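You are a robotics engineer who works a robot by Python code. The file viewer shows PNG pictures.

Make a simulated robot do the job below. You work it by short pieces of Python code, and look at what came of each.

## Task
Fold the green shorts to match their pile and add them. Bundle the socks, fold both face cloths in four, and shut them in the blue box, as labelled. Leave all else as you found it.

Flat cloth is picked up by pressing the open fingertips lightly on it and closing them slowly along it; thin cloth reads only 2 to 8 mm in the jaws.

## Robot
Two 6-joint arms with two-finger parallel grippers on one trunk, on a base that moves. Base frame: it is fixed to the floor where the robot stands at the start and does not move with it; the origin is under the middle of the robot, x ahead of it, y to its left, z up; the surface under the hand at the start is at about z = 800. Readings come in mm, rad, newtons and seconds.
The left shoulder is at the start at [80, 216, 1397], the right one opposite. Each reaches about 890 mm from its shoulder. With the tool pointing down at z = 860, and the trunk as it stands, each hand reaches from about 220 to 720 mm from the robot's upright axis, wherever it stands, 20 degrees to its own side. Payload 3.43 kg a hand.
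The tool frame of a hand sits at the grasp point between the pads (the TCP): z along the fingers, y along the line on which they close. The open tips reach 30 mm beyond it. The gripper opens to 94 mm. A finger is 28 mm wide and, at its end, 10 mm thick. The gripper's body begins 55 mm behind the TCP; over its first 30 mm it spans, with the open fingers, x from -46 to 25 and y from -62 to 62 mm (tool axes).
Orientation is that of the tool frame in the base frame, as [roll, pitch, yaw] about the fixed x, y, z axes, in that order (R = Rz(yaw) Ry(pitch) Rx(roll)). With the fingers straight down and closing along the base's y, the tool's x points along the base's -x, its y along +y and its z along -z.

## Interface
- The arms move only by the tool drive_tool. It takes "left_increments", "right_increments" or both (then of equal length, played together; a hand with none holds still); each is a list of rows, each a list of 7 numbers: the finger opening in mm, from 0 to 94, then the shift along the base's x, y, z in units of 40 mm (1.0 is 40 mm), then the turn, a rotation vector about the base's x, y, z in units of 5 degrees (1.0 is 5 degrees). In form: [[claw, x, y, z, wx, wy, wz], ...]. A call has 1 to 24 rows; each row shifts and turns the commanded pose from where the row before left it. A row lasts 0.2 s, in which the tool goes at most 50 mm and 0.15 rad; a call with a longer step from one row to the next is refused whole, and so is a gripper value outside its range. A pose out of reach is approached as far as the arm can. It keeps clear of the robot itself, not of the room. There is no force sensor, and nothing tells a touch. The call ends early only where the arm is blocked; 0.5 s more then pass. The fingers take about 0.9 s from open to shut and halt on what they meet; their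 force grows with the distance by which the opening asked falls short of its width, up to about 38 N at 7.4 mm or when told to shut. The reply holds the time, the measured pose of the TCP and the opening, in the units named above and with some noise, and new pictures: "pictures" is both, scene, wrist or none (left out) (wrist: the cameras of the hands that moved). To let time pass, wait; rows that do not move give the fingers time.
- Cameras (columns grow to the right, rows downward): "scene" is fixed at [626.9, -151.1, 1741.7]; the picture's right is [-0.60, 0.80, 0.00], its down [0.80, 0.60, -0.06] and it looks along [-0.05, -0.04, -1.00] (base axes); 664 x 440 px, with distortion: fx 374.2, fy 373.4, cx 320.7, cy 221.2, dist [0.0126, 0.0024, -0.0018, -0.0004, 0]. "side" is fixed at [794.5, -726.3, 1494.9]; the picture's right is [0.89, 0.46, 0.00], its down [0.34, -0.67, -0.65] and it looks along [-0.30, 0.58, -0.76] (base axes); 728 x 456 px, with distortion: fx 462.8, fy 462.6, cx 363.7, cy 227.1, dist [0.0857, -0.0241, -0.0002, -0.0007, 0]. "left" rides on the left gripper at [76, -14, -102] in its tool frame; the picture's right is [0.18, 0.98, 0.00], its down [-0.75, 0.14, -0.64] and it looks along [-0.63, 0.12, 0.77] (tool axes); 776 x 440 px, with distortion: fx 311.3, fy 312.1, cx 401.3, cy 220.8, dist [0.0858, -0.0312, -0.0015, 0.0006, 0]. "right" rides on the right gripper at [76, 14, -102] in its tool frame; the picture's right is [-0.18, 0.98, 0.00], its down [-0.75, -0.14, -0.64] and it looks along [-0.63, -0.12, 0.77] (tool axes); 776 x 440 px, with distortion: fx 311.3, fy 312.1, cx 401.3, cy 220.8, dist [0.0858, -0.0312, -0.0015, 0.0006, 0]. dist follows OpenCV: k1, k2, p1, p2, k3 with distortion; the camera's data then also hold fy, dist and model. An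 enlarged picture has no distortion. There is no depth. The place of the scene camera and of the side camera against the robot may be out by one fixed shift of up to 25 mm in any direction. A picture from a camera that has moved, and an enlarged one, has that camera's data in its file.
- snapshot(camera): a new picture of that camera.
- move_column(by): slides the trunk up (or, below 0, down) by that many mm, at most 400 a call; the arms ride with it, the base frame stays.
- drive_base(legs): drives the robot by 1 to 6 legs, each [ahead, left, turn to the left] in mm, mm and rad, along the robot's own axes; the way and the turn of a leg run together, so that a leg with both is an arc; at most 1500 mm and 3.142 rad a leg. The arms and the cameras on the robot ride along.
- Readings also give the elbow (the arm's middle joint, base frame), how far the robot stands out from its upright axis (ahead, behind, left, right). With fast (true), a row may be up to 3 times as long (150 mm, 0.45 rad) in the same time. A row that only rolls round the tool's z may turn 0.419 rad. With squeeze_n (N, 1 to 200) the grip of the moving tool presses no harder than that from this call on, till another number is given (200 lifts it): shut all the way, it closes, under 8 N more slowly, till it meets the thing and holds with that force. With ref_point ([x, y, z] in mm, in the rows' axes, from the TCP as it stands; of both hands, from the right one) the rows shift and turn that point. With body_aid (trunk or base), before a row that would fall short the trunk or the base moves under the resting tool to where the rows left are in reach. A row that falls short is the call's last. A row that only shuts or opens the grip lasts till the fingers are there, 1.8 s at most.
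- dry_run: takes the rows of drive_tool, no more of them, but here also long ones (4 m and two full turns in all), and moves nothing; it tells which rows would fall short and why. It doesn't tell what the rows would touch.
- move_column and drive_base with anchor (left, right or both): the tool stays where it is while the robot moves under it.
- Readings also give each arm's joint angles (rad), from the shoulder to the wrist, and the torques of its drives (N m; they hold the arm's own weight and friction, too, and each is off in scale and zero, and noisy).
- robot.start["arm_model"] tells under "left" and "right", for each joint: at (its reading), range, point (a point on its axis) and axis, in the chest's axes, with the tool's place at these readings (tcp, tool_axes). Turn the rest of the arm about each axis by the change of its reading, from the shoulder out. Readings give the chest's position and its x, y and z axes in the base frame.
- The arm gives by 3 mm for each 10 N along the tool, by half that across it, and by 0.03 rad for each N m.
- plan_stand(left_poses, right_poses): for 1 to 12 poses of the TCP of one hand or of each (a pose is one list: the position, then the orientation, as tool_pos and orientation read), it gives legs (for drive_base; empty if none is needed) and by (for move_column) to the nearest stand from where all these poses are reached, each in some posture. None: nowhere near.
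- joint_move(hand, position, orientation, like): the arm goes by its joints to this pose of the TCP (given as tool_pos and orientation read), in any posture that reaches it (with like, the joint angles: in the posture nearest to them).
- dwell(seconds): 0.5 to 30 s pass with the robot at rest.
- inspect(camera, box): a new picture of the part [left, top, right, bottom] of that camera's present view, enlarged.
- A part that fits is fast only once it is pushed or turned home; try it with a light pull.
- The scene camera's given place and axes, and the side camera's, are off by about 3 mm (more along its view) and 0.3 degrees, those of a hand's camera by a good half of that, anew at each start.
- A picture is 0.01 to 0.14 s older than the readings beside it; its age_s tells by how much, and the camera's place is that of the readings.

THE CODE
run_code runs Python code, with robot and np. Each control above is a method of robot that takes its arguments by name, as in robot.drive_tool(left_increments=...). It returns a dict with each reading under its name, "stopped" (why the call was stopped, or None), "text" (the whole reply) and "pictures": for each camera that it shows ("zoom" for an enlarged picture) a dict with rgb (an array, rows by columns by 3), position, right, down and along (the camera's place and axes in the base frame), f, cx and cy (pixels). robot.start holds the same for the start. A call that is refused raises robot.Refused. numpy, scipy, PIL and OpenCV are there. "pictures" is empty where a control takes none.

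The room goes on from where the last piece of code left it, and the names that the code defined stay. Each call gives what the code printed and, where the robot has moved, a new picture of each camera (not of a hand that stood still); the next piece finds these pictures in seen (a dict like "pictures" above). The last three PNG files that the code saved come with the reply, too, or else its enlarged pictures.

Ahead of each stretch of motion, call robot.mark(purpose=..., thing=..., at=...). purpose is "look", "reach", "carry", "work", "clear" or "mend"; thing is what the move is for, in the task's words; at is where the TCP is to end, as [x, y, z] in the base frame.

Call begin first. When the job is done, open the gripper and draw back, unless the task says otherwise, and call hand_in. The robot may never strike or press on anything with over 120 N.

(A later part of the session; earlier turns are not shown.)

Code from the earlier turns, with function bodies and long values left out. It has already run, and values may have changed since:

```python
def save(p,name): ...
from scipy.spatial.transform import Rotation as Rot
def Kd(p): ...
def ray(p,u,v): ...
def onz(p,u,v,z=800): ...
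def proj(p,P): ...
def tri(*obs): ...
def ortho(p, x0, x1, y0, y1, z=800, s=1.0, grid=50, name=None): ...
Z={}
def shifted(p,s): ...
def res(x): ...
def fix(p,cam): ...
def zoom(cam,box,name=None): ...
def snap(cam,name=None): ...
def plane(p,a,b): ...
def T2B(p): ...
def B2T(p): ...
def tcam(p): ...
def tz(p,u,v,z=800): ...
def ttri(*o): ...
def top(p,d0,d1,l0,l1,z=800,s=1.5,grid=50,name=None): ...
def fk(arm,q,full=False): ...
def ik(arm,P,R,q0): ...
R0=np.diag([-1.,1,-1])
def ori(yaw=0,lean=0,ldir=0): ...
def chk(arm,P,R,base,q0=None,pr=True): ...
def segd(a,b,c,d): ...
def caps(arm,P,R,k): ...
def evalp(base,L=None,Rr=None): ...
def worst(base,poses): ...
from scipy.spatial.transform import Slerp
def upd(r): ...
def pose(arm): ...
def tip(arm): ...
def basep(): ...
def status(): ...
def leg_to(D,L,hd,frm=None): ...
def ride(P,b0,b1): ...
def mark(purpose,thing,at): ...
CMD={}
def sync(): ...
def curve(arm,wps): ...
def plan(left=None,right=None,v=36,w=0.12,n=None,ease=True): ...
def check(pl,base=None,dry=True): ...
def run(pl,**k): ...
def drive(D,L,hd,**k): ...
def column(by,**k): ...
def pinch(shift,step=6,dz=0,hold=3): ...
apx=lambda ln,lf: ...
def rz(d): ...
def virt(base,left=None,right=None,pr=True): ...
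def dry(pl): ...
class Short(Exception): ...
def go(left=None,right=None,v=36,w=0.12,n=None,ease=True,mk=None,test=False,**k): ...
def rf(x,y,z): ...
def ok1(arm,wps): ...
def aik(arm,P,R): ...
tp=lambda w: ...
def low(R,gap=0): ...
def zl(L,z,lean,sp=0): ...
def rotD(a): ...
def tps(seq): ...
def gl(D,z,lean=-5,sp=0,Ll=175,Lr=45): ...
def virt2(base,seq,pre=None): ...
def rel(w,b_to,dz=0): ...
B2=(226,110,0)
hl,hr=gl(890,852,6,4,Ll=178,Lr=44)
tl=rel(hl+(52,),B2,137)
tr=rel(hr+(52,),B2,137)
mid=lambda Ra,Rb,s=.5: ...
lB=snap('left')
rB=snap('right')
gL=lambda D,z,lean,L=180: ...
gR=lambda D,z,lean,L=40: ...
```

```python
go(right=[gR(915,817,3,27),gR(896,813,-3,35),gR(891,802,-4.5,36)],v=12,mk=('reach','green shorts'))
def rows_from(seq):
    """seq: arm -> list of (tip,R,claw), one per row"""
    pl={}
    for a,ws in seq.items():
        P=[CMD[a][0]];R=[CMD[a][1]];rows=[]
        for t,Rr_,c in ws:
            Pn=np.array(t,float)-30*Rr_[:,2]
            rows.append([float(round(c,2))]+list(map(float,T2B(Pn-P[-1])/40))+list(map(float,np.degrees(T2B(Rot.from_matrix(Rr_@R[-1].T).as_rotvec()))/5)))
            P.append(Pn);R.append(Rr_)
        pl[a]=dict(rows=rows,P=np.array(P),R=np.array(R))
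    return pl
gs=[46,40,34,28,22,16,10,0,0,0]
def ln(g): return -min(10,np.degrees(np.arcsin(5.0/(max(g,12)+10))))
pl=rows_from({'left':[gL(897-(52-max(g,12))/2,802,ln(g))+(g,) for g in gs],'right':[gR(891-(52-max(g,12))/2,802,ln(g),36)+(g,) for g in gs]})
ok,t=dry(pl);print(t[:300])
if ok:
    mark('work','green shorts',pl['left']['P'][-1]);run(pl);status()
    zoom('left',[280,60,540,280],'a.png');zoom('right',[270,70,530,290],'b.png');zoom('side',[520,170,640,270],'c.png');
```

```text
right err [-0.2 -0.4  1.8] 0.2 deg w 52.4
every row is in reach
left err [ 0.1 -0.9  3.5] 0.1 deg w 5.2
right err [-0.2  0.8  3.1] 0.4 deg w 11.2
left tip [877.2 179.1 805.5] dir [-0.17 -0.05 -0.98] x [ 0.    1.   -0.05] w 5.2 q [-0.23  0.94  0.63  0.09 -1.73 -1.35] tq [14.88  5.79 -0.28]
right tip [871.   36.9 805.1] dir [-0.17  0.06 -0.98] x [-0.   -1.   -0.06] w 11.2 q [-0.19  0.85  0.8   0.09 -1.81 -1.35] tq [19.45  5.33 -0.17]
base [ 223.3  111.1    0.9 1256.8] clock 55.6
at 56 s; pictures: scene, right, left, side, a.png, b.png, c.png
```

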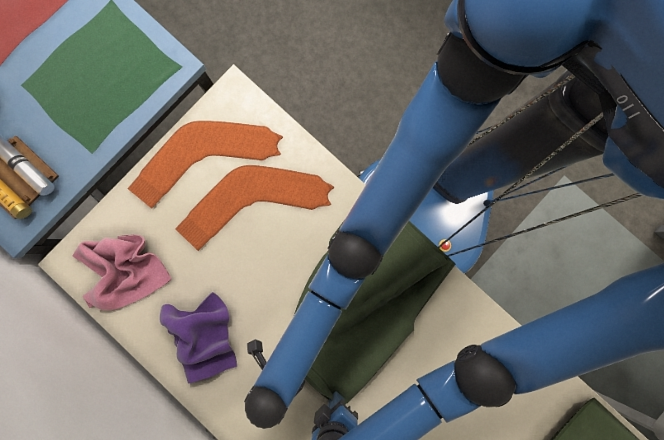

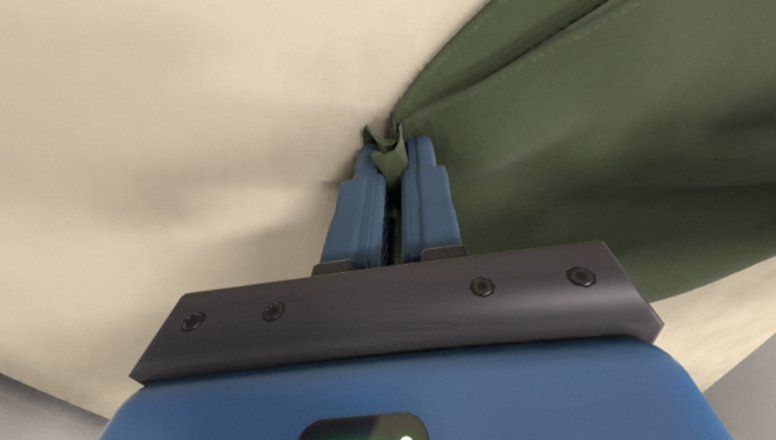

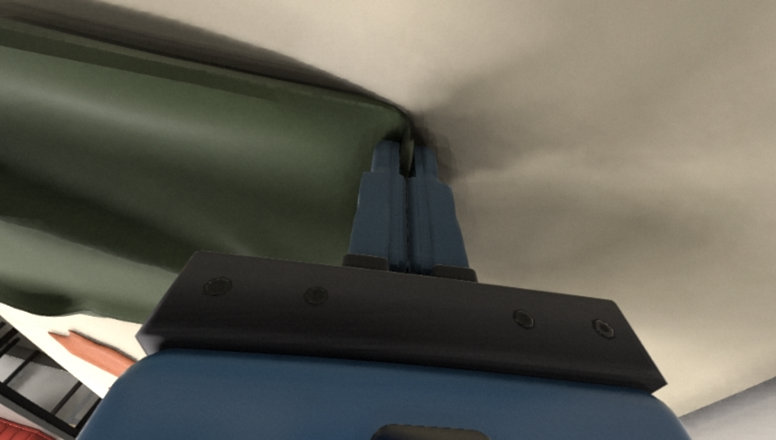

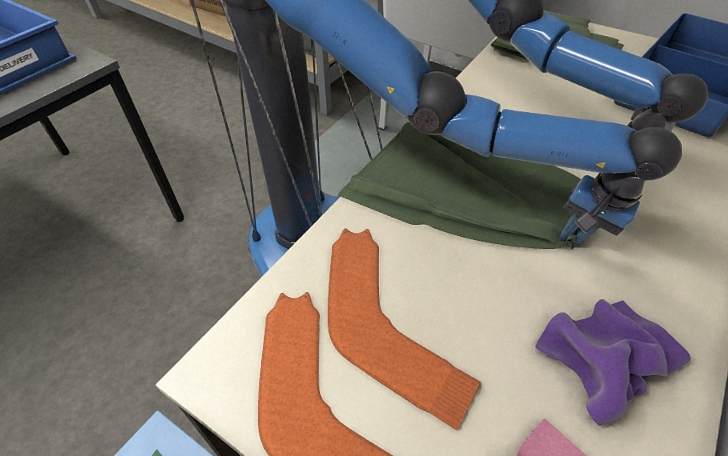

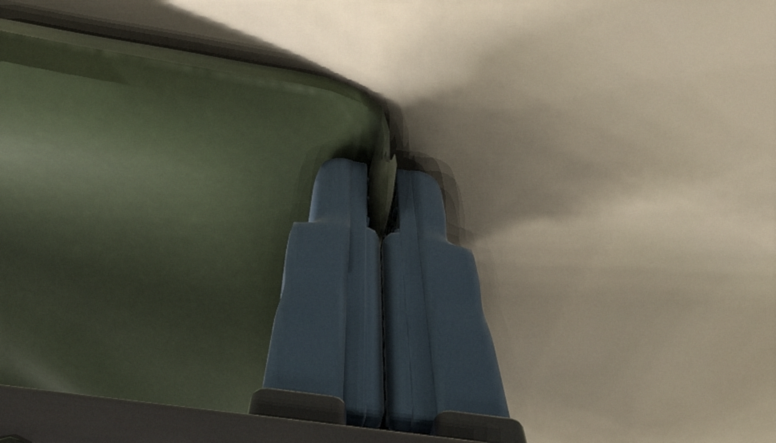

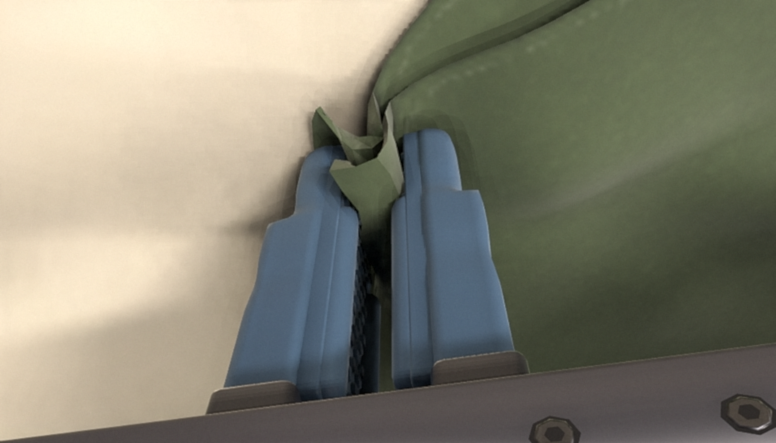

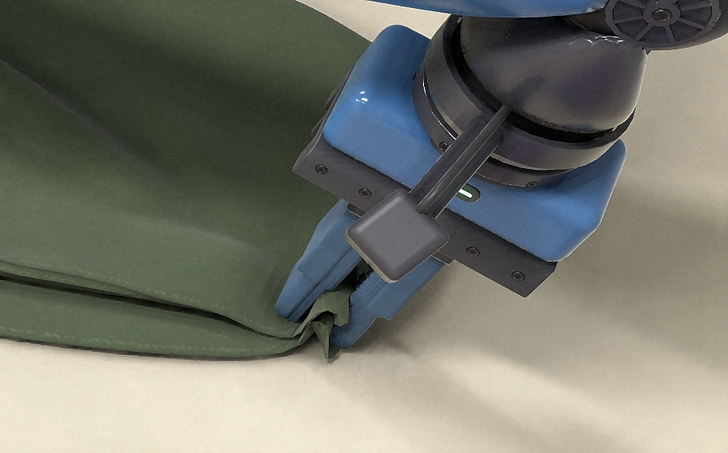

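```python
def pair(c,psi,lean,half=71,sp=3,skew=2):
    Z_=rz(psi);out=[]
    for sg,yaw in((1,-90),(-1,90)):
        R=Z_@ori(0,lean,0)@R0.T@Rot.from_euler('x',-sg*sp,degrees=True).as_matrix()@ori(yaw)
        out.append((np.array(c,float)+Z_@np.array([sg*skew,sg*half,0]),R))
    return tuple(out)
p=pair([874,108,805],0,-10);print(p[0][0],p[0][1].round(2),CMD['left'][1].round(2))
seq1=[pair([850,108,1040],0,15),pair([790,105,1180],3,42),pair([740,100,1305],10,68)]
b=basep();print(worst((b[0],b[1],b[2],1410),tps(seq1))[1])
B3=(224,210,60)
c3=ride(np.array([740,100,1305]),b,B3);print(c3)
seq2=[pair(c3,69,68),pair([571,860,1292],90,58),pair([571,740,1180],90,50),pair([571,620,1060],90,45),pair([571,720,1020],90,42),pair([571,800,930],90,38),pair([571,835,850],90,35)]
for s in seq2:print(worst((*B3,1410),tps([s]))[1])
```

```text
[876. 179. 805.] [[-0.01  0.98 -0.17]
 [ 1.    0.   -0.05]
 [-0.05 -0.17 -0.98]] [[-0.    0.98 -0.17]
 [ 1.   -0.01 -0.05]
 [-0.05 -0.17 -0.98]]
{'lreach': 154, 'lq6': 14, 'laz': 36, 'lelb': 211, 'rreach': 166, 'rq6': 13, 'raz': 115, 'relb': 204, 'clr': 17}
[ 499.06289209  647.53686071 1305.        ]
{'lreach': 402, 'lq6': 41, 'laz': 36, 'lelb': 200, 'rreach': 437, 'rq6': 39, 'raz': 115, 'relb': 204, 'clr': 17}
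{'lreach': 189, 'lq6': 60, 'laz': 90, 'lelb': 200, 'rreach': 155, 'rq6': 104, 'raz': 155, 'relb': 317, 'clr': 17}
{'lreach': 230, 'lq6': 34, 'laz': 52, 'lelb': 200, 'rreach': 239, 'rq6': 71, 'raz': 173, 'relb': 229, 'clr': 17}
{'lreach': 228, 'lq6': 32, 'laz': 5, 'lelb': 200, 'rreach': 291, 'rq6': 81, 'raz': 202, 'relb': 174, 'clr': 16}
{'lreach': 187, 'lq6': 72, 'laz': 53, 'lelb': 200, 'rreach': 194, 'rq6': 116, 'raz': 173, 'relb': 195, 'clr': 17}
{'lreach': 110, 'lq6': 131, 'laz': 88, 'lelb': 200, 'rreach': 83, 'rq6': 176, 'raz': 156, 'relb': 228, 'clr': 17}
{'lreach': 48, 'lq6': 184, 'laz': 103, 'lelb': 200, 'rreach': 9, 'rq6': 248, 'raz': 150, 'relb': 285, 'clr': 17}
at 56 s; pictures: none, as the robot has not moved
```

```python
def go2(seq,**k): return go(left=[s[0] for s in seq],right=[s[1] for s in seq],**k)
mark('carry','green shorts',CMD['left'][0]+[0,0,153])
column(153);status()
go2(seq1,v=34,mk=('carry','green shorts'));status()
```

```text
left tip [877.8 179.9 953. ] dir [-0.17 -0.05 -0.98] x [ 0.    1.   -0.05] w 4.8 q [-0.23  0.94  0.61  0.09 -1.72 -1.35] tq [19.4   7.95 -0.39]
right tip [870.9  36.  953. ] dir [-0.17  0.05 -0.98] x [-0.   -1.   -0.05] w 10.8 q [-0.19  0.85  0.8   0.09 -1.8  -1.35] tq [24.65  7.75 -0.3 ]
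base [ 225.7  111.2    0.9 1410. ] clock 58.0
rows 16 {'lreach': 13, 'lq6': 13, 'laz': 35, 'lelb': 209, 'rreach': 28, 'rq6': 11, 'raz': 113, 'relb': 203, 'clr': 16}
right hand would fall short: row 14, 15, 16 (row 14: joint 3 at its end (1 is at the shoulder); short by 5.0 mm and 0.017 rad; no clear posture reaches the last pose from here; it does with the base -71.0 mm ahead and 71.0 to the left; it does with the tool turned by [-0.087, -0.384, -0.349] rad about the base axes; with body_aid the robot looks for a place from which the rows are in reach)
Traceback (most recent call last):
  File "code45", line 5, in <module>
    go2(seq1,v=34,mk=('carry','green shorts'));status()
    ~~~^^^^^^^^^^^^^^^^^^^^^^^^^^^^^^^^^^^^^^^
  File "code45", line 2, in go2
    def go2(seq,**k): return go(left=[s[0] for s in seq],right=[s[1] for s in seq],**k)
                             ~~^^^^^^^^^^^^^^^^^^^^^^^^^^^^^^^^^^^^^^^^^^^^^^^^^^^^^^^^
  File "code24", line 30, in go
    if not ok and not test: raise Short()
                            ^^^^^^^^^^^^^
Short
at 58 s; pictures: scene, right, left, side
```

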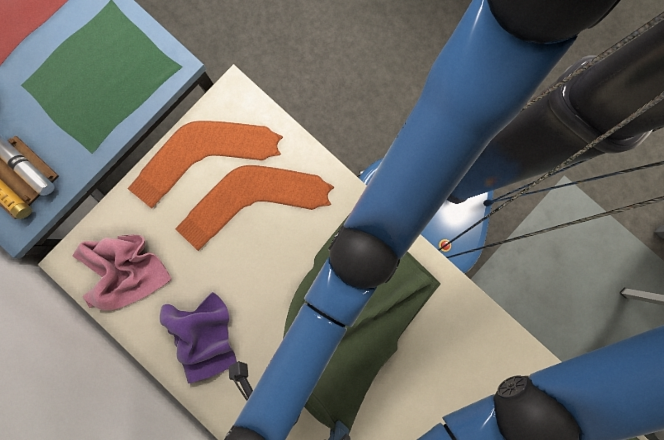

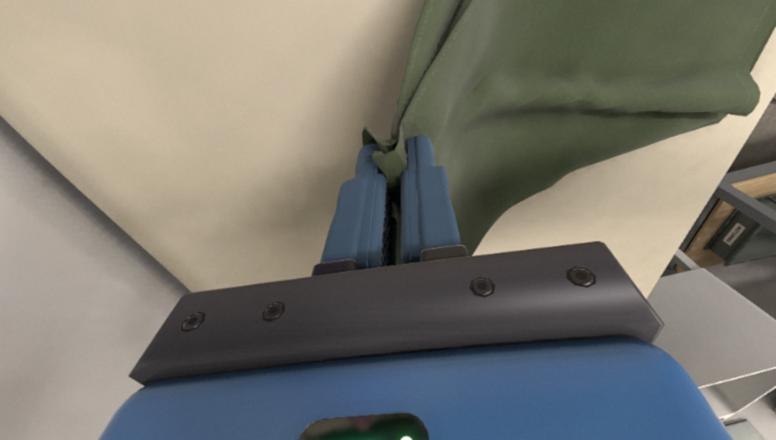

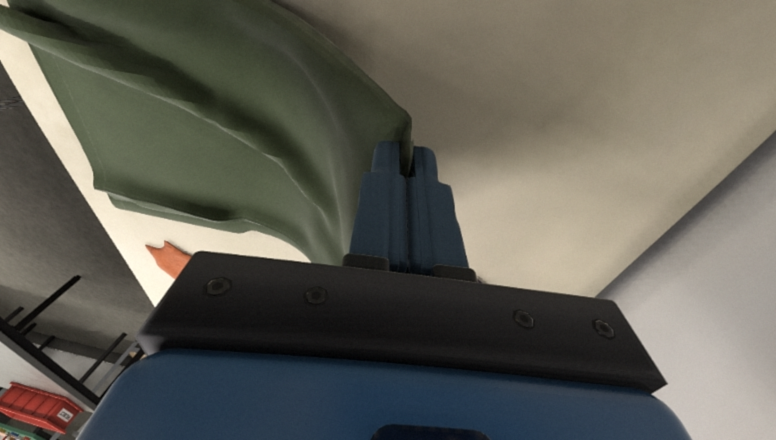

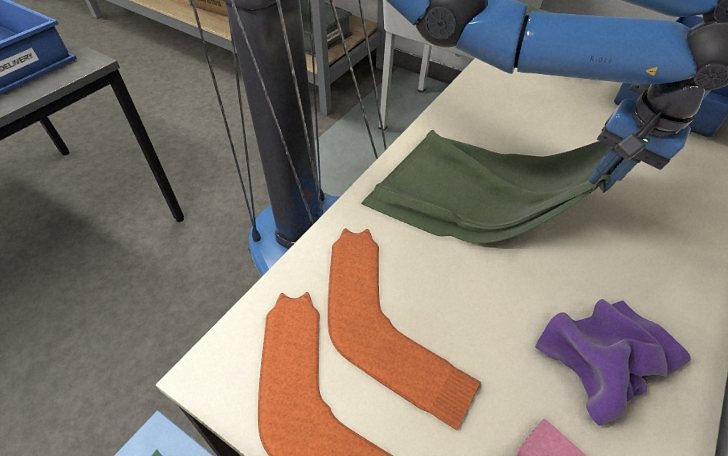

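```python
_aik2=aik
def aik(arm,P,R):
    k=_aik2(arm,P,R);k['reach']=min(k['reach'],np.linalg.norm(k['W']-k['S'])-258);return k
seq1=[pair([858,108,1040],0,15),pair([820,108,1180],3,42),pair([785,112,1308],10,64)]
go2(seq1,v=34,mk=('carry','green shorts'));status()
```

```text
left err [-0.2  0.7  1.6] 0.4 deg w 4.4
right err [-0.3  0.1  0.6] 0.3 deg w 9.2
left tip [ 774.4  182.9 1309.4] dir [ 0.89  0.1  -0.44] x [-0.13  0.99 -0.02] w 4.4 q [-0.59  0.51  2.42 -0.64 -1.86 -1.4 ] tq [11.34  4.39  1.24]
right tip [ 795.1   41.8 1308.5] dir [ 0.87  0.21 -0.44] x [ 0.22 -0.98 -0.02] w 9.2 q [-0.31  0.48  2.47 -0.09 -1.84 -1.53] tq [16.86  4.71  1.57]
base [ 225.3  111.5    0.9 1410. ] clock 61.8
at 62 s; pictures: scene, right, left, side
```

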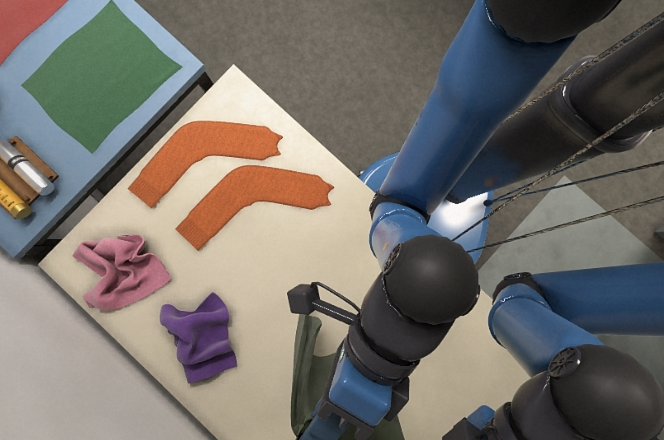

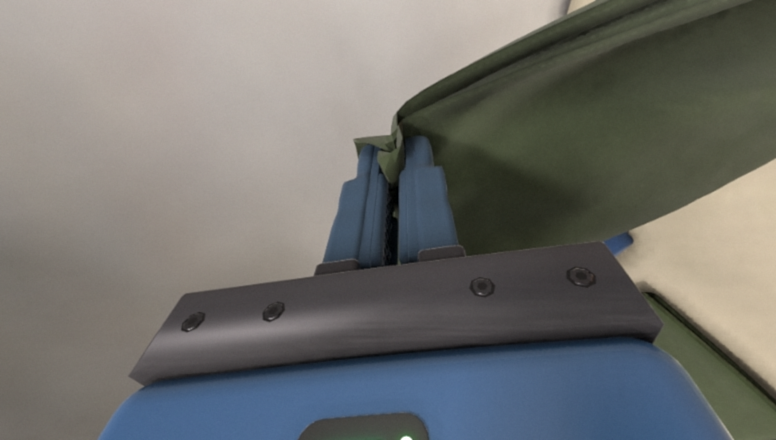

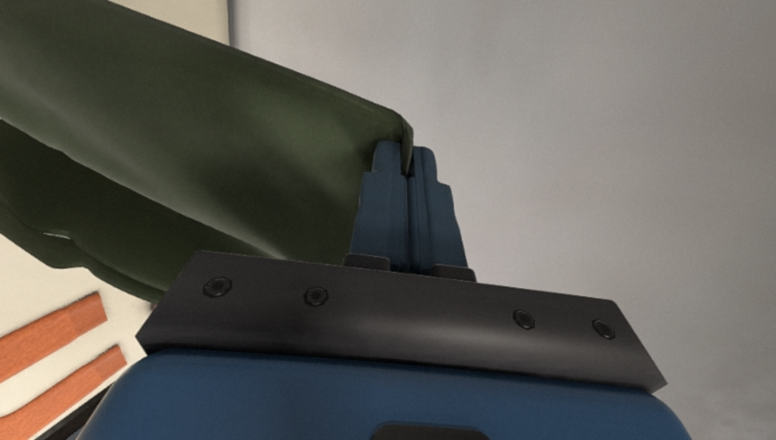

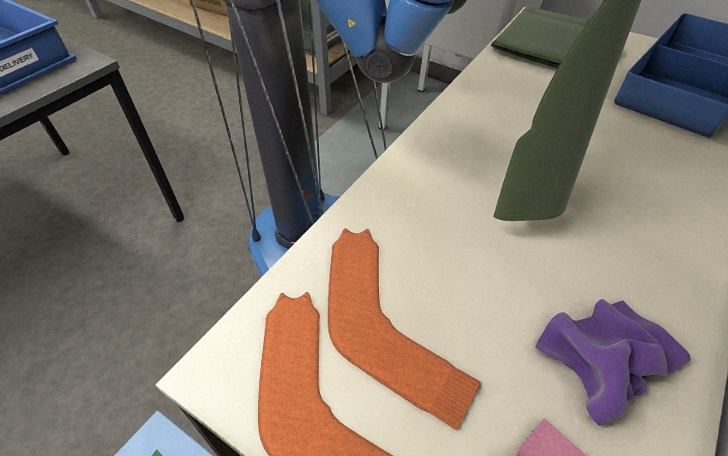

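```python
Z['h1']=zoom('side',[440,0,680,250],'a.png')
Z['h2']=zoom('scene',[250,290,470,440],'b.png')
Z['h3']=zoom('left',[0,0,420,360],'c.png')
```

```text
at 65 s; pictures: a.png, b.png, c.png
```

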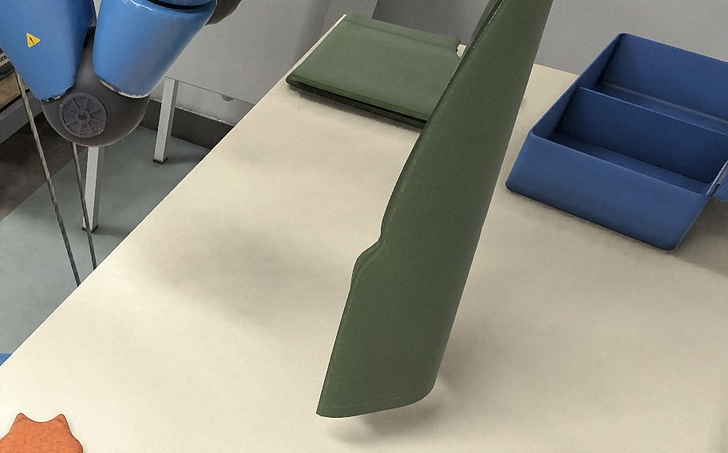

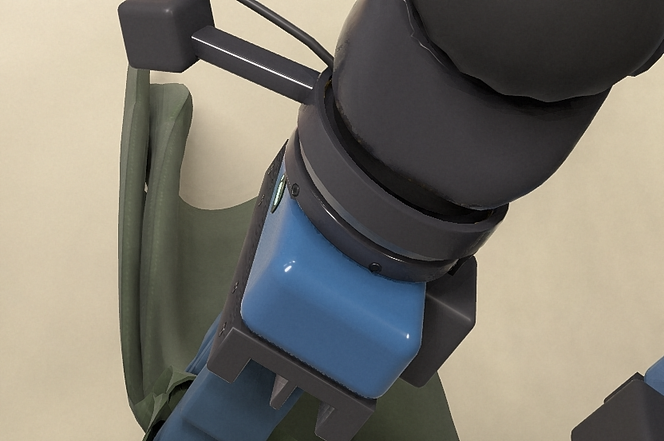

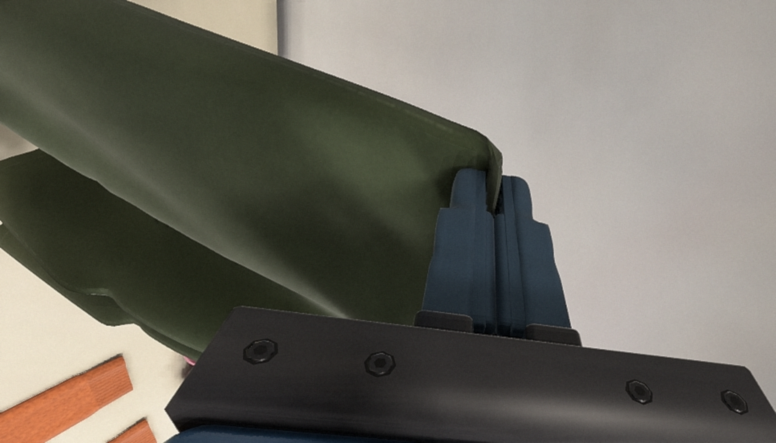

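```python
for z in(840,860):print(tz(Z['h1'],316,413,z),tz(Z['h1'],432,392,z))
print(ttri((Z['h1'],316,413),(Z['h2'],132,60)))
B3=(224,230,60)
mark('carry','green shorts',ride(CMD['left'][0],basep(),B3))
drive(*B3);status()
```

```text
[773.  -39.2 840. ] [862.9  52.9 840. ]
[775.6 -58.  860. ] [862.7  31.3 860. ]
(array([782.8, -48.9, 854.8]), [8.7, 8.7])
left tip [ 443.   734.6 1309.4] dir [ 0.36  0.82 -0.44] x [-0.92  0.4  -0.02] w 4.4 q [-0.59  0.51  2.42 -0.64 -1.85 -1.4 ] tq [12.04  4.4   1.14]
right tip [ 574.6  681.2 1308.9] dir [ 0.27  0.86 -0.44] x [ 0.95 -0.31 -0.02] w 8.8 q [-0.31  0.49  2.47 -0.09 -1.84 -1.53] tq [16.09  4.37  1.41]
base [ 225.4  225.3   60.4 1410.1] clock 68.5
at 69 s; pictures: scene, right, left, side
```

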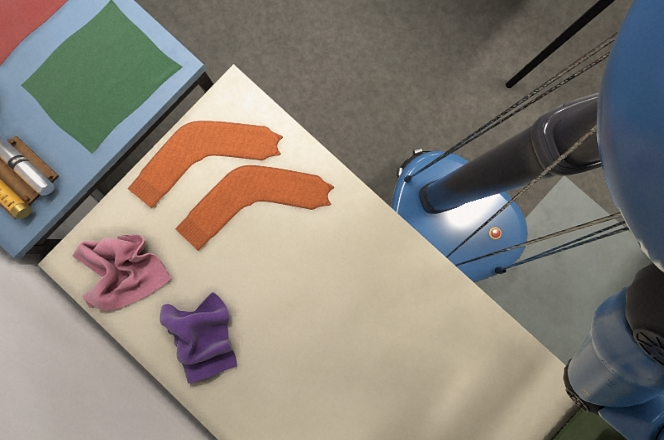

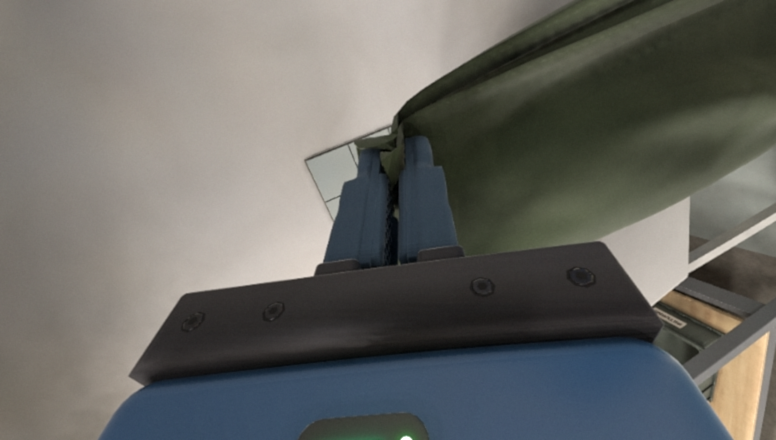

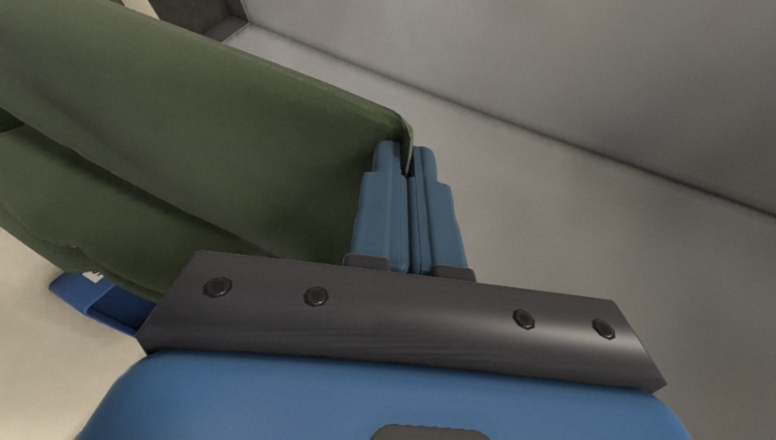

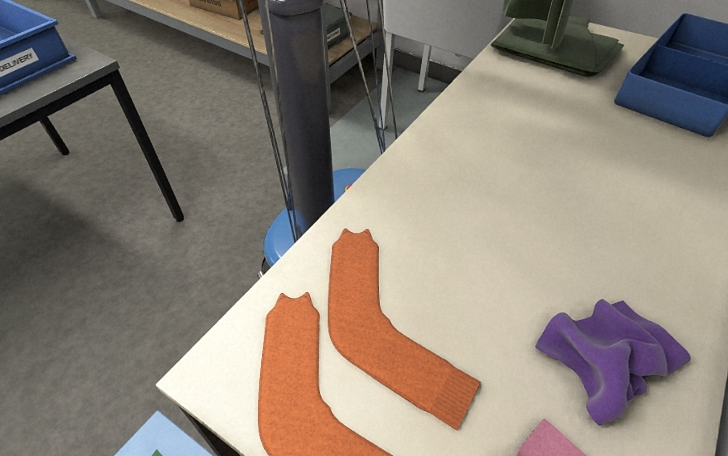

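```python
go2([pair([548,830,1308],82,60),pair([572,930,1298],90,56)],v=30,mk=('carry','green shorts'))
Z['h4']=zoom('side',[470,0,650,110],'a.png')
go2([pair([572,880,1262],90,54),pair([572,800,1218],90,52)],v=16,mk=('work','green shorts'));status()
Z['h5']=zoom('side',[470,0,650,110],'b.png')
```

```text
left err [-1.   0.2 -0.1] 0.2 deg w 4.4
right err [-1.1  0.4  0. ] 0.2 deg w 8.8
left err [-1.3 -0.1 -0.1] 0.3 deg w 4.4
right err [-1.3  0.3  0.8] 0.3 deg w 8.8
left tip [ 499.8  802.  1217.9] dir [ 0.05  0.79 -0.61] x [-1.    0.05 -0.03] w 4.4 q [-0.57  0.61  1.87 -0.76 -1.8  -0.96] tq [14.24  7.64  0.75]
right tip [ 641.8  798.4 1218.8] dir [-0.05  0.79 -0.61] x [ 1.    0.04 -0.03] w 8.8 q [-0.07  0.63  1.84  0.39 -1.62 -1.84] tq [21.95  6.95  1.05]
base [ 224.8  226.    60.4 1410.1] clock 78.5
at 79 s; pictures: scene, right, left, side, a.png, b.png
```

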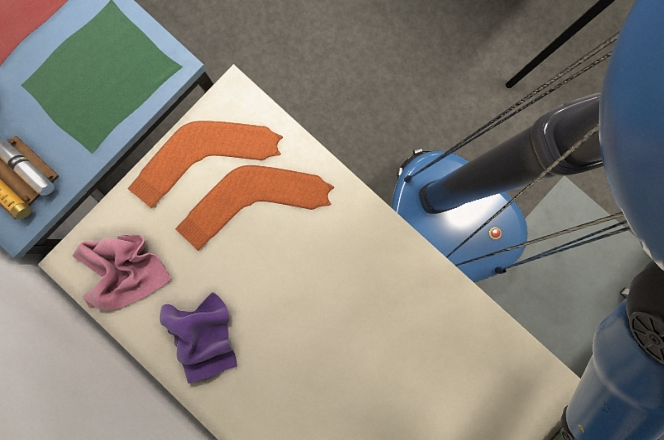

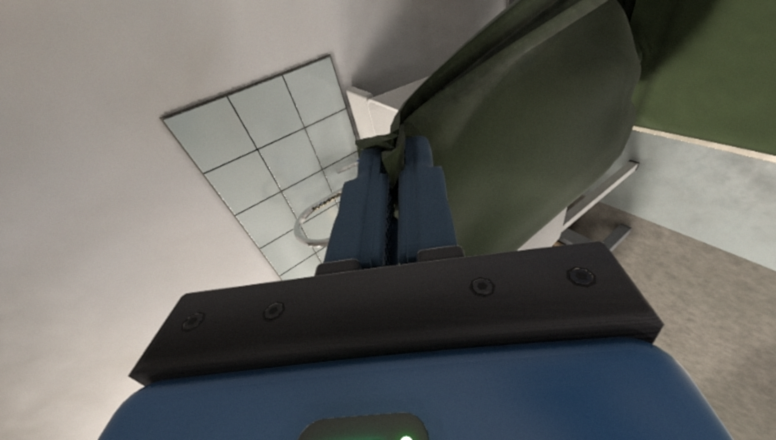

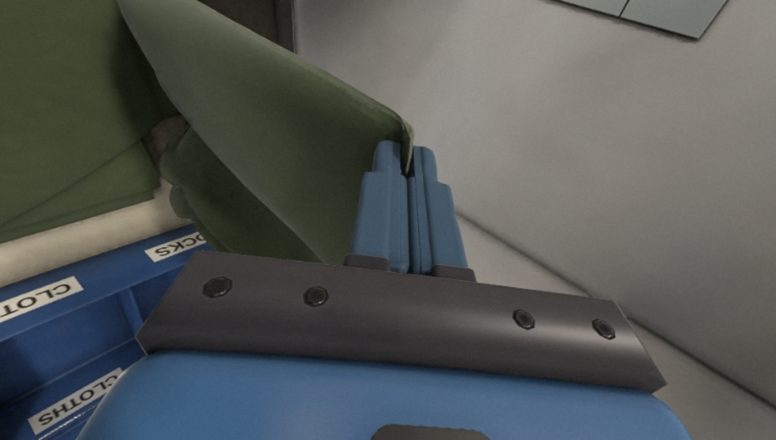

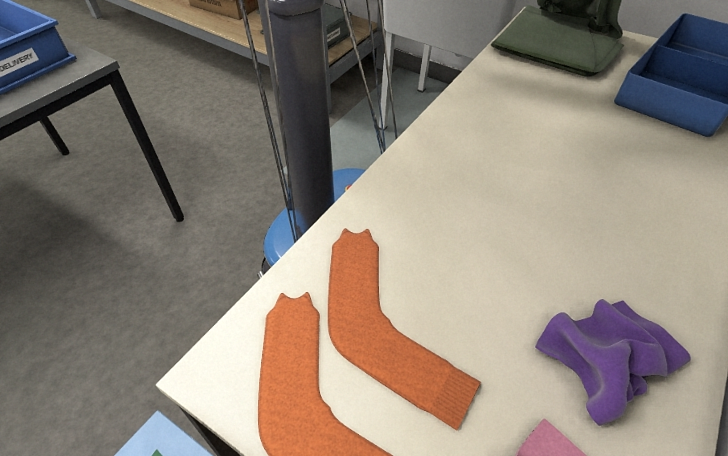

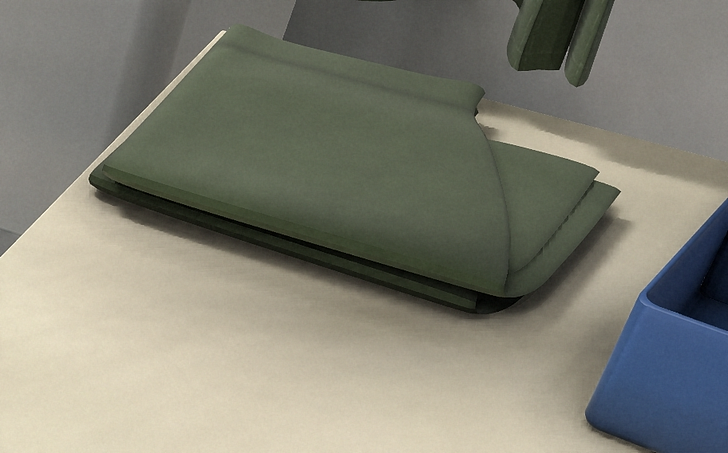

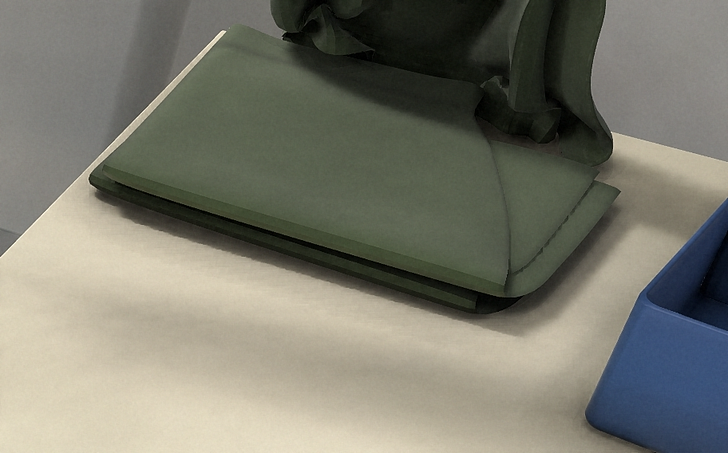

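```python
Z['h6']=zoom('side',[520,0,640,60],'a.png')
Z['h7']=zoom('left',[40,0,340,260],'b.png')
Z['h8']=zoom('right',[480,0,776,220],'c.png')
print(tz(Z['h5'],609,155,800),tz(Z['h5'],545,140,810),tz(Z['h5'],330,54,828))
```

```text
[764.2 882.3 800. ] [721.2 857.6 810. ] [554.8 864.4 828. ]
at 79 s; pictures: a.png, b.png, c.png
```

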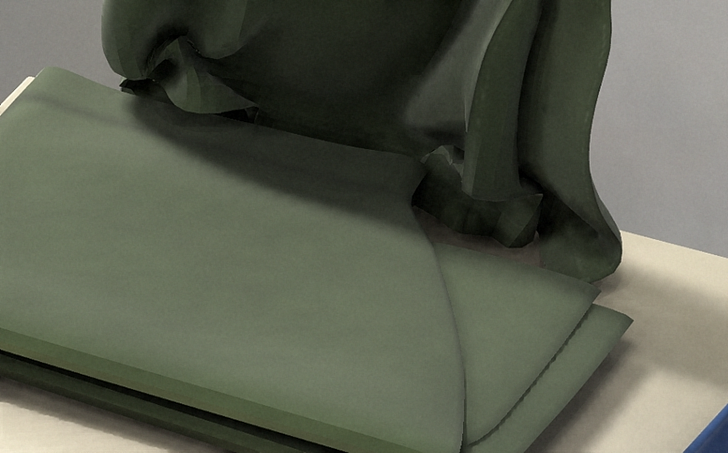

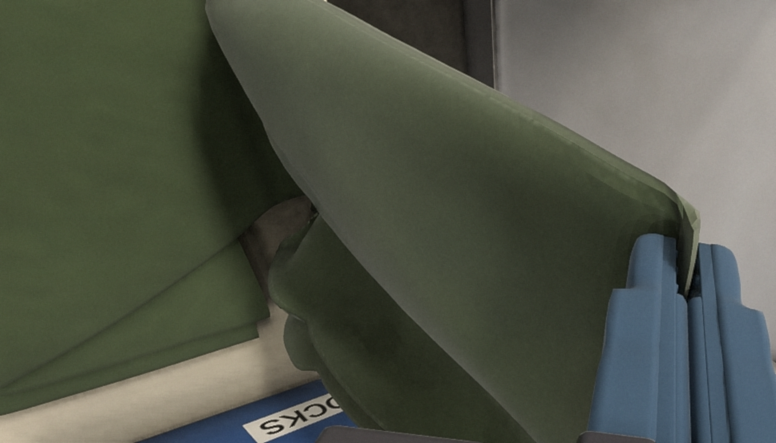

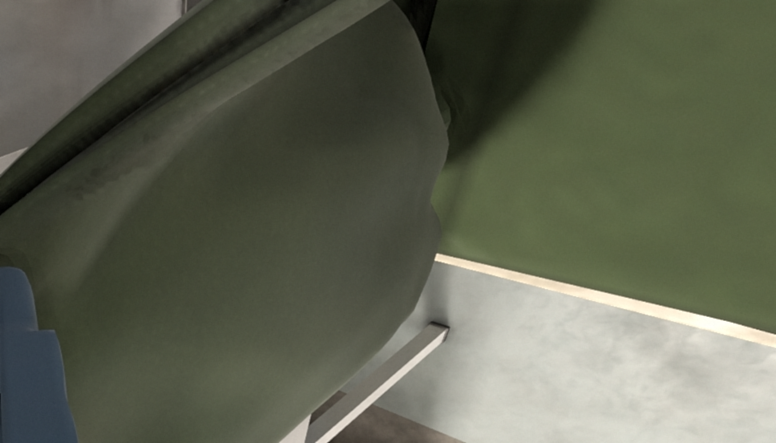

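```python
go2([pair([572,710,1205],90,54)],v=14,mk=('work','green shorts'));status()
Z['h6']=zoom('side',[490,0,640,80],'a.png')
Z['h7']=zoom('left',[40,0,400,300],'b.png')
Z['h8']=zoom('right',[440,0,776,260],'c.png')
```

```text
left err [-1.3 -0.8  0.5] 0.3 deg w 4.4
right err [-1.  -0.   0.9] 0.1 deg w 8.8
left tip [ 499.8  711.1 1205.4] dir [ 0.06  0.81 -0.59] x [-1.    0.05 -0.03] w 4.4 q [-0.77  0.51  2.   -0.92 -1.88 -0.9 ] tq [12.99  7.16  0.6 ]
right tip [ 642.   708.  1205.9] dir [-0.05  0.81 -0.59] x [ 1.    0.04 -0.03] w 8.8 q [ 0.04  0.43  2.14  0.49 -1.71 -1.85] tq [17.92  5.9   1.15]
base [ 224.7  225.9   60.4 1410.1] clock 81.2
at 82 s; pictures: scene, right, left, side, a.png, b.png, c.png
```

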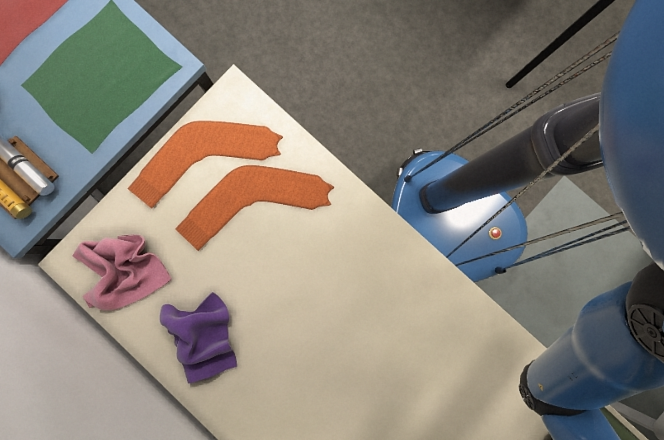

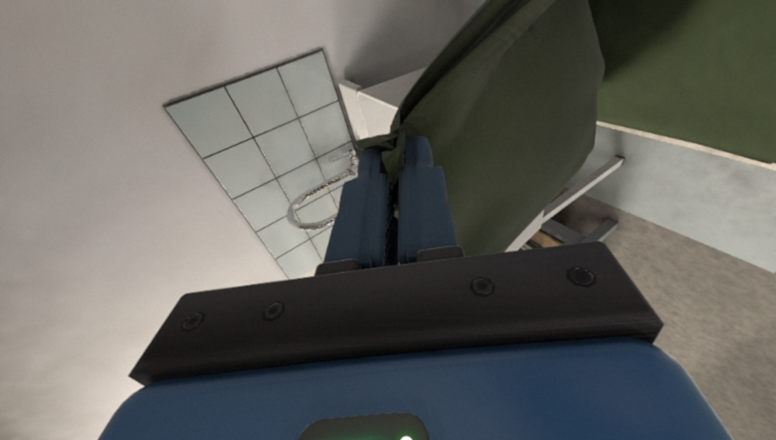

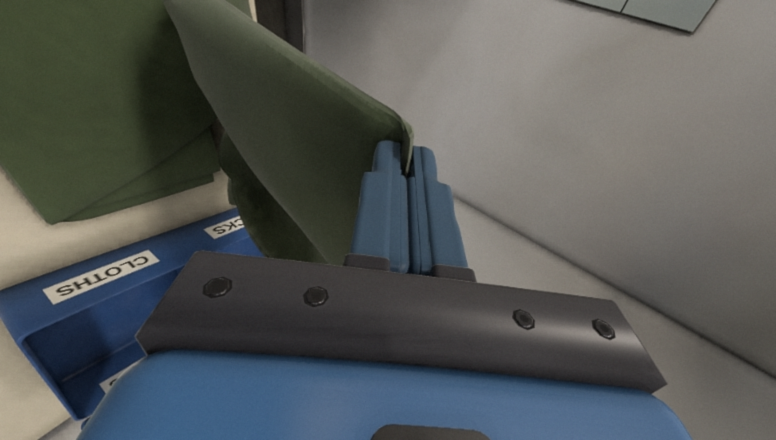

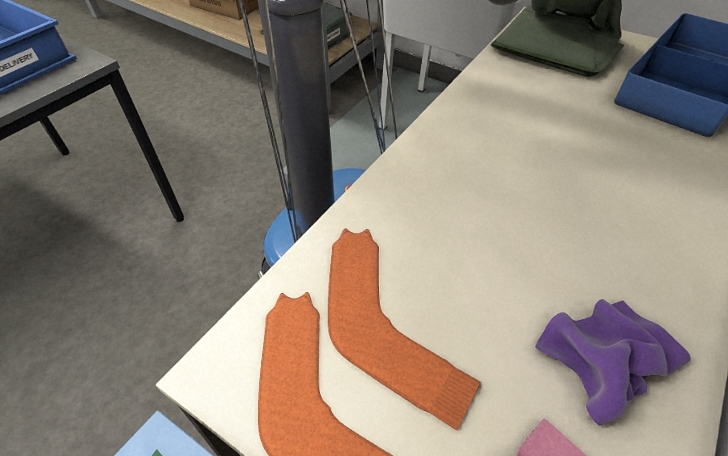

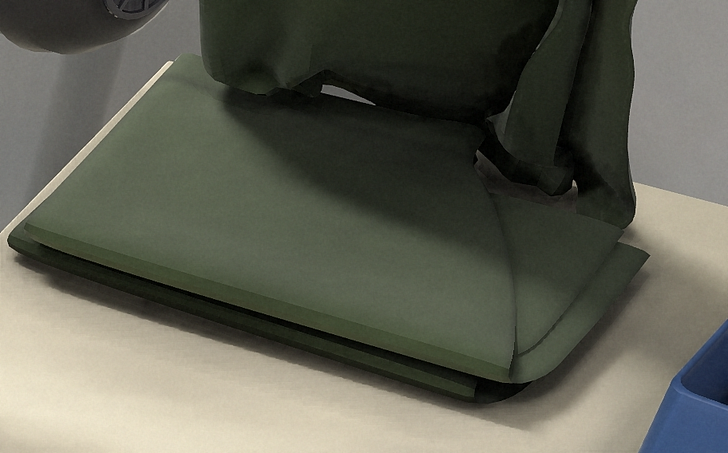

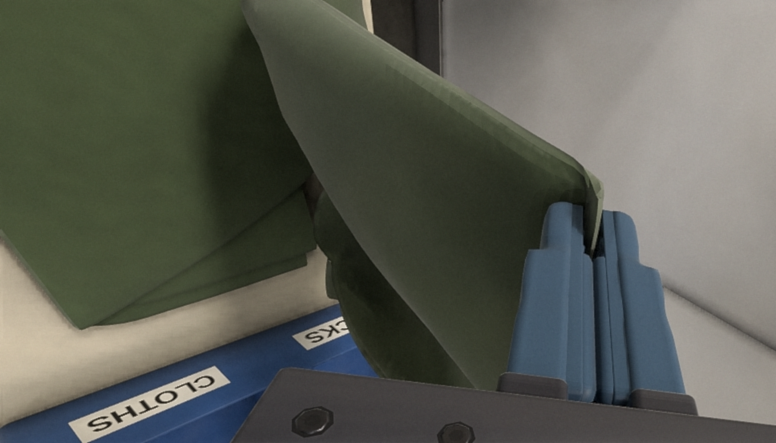

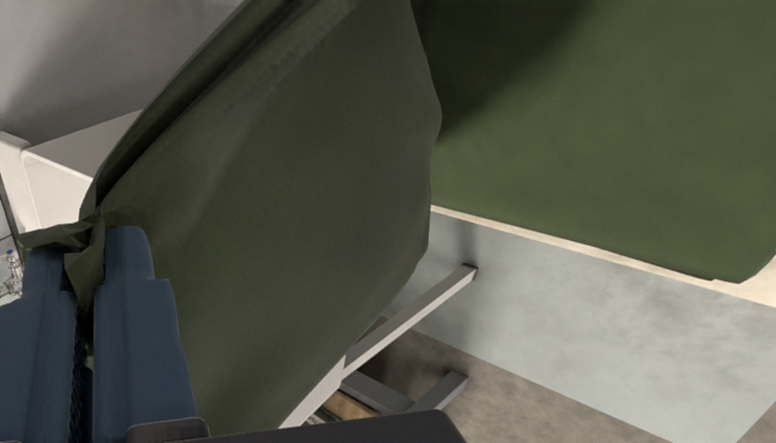

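```python
b=basep()
mark('work','green shorts',CMD['left'][0]+[0,-95,0])
drive(b[0],b[1]-95,b[2]);status()
Z['h6']=zoom('side',[490,0,640,80],'a.png')
Z['h7']=zoom('left',[40,0,400,300],'b.png')
```

```text
left tip [ 501.4  614.  1206.2] dir [ 0.06  0.81 -0.59] x [-1.    0.05 -0.03] w 4.4 q [-0.77  0.51  2.   -0.92 -1.88 -0.9 ] tq [12.72  6.9   0.56]
right tip [ 643.6  610.8 1206.8] dir [-0.05  0.81 -0.59] x [ 1.    0.04 -0.03] w 8.8 q [ 0.03  0.43  2.14  0.49 -1.71 -1.85] tq [17.48  5.88  1.29]
base [ 226.   128.6   60.3 1410.1] clock 83.5
at 84 s; pictures: scene, right, left, side, a.png, b.png
```

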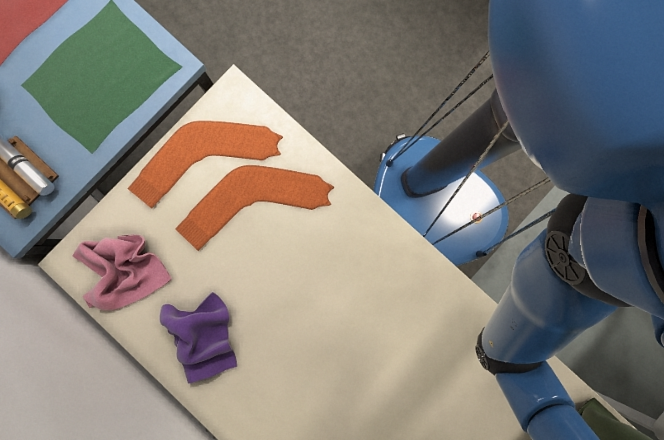

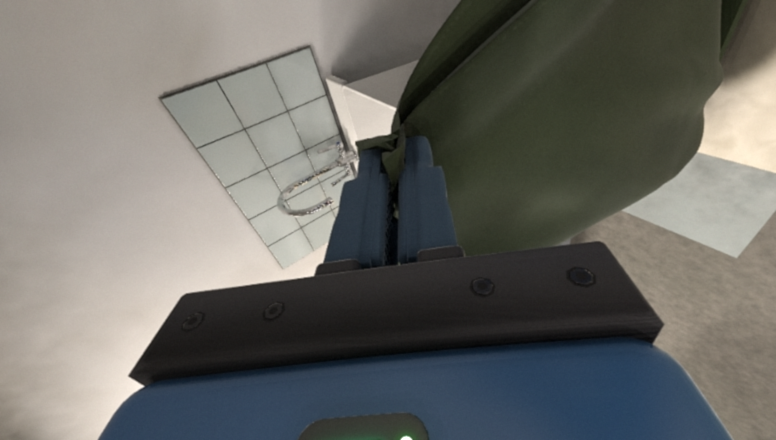

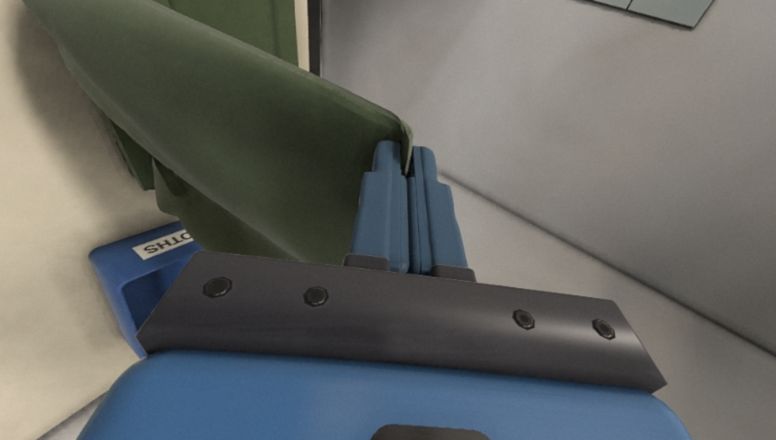

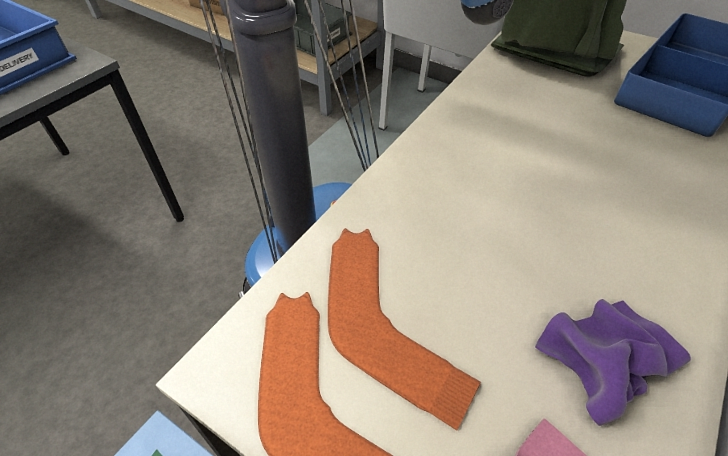

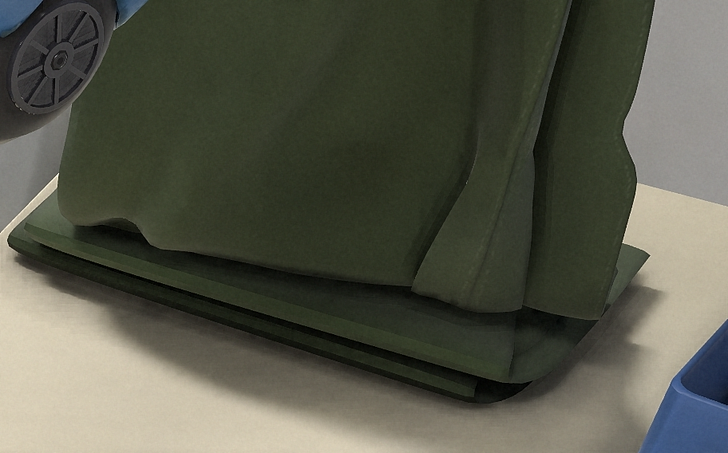

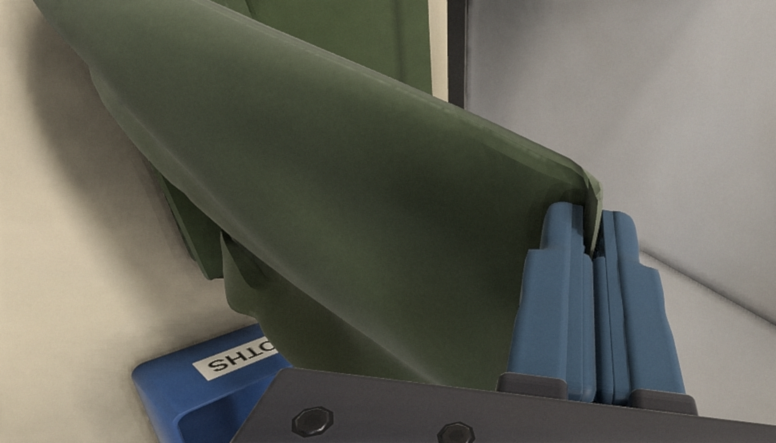

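```python
print([tz(Z['h6'],u,v,835) for u,v in[(75,222),(410,288),(520,312),(600,318)]])
go2([pair([572,665,1262],90,56),pair([572,730,1296],90,57),pair([572,825,1292],90,56)],v=22,mk=('mend','green shorts'));status()
Z['h6']=zoom('side',[490,0,640,80],'a.png')
Z['h7']=zoom('left',[0,0,400,320],'b.png')
```

```text
[array([504.5, 619.4, 835. ]), array([686. , 650.4, 835. ]), array([743.5, 657.6, 835. ]), array([781.4, 674.8, 835. ])]
left err [-0.2  2.3 -0.6] 0.1 deg w 4.4
right err [-0.1  1.7 -1. ] 0.2 deg w 8.8
left tip [ 500.8  829.3 1291.4] dir [ 0.05  0.83 -0.56] x [-1.    0.04 -0.03] w 4.4 q [-0.38  0.85  1.61 -0.66 -1.66 -1.05] tq [17.36  7.43  0.8 ]
right tip [ 642.8  824.6 1291. ] dir [-0.05  0.83 -0.56] x [ 1.    0.05 -0.03] w 8.8 q [-0.16  0.96  1.37  0.35 -1.41 -1.84] tq [26.72  7.99  1.2 ]
base [ 226.1  131.1   60.4 1410.1] clock 90.1
at 90 s; pictures: scene, right, left, side, a.png, b.png
```

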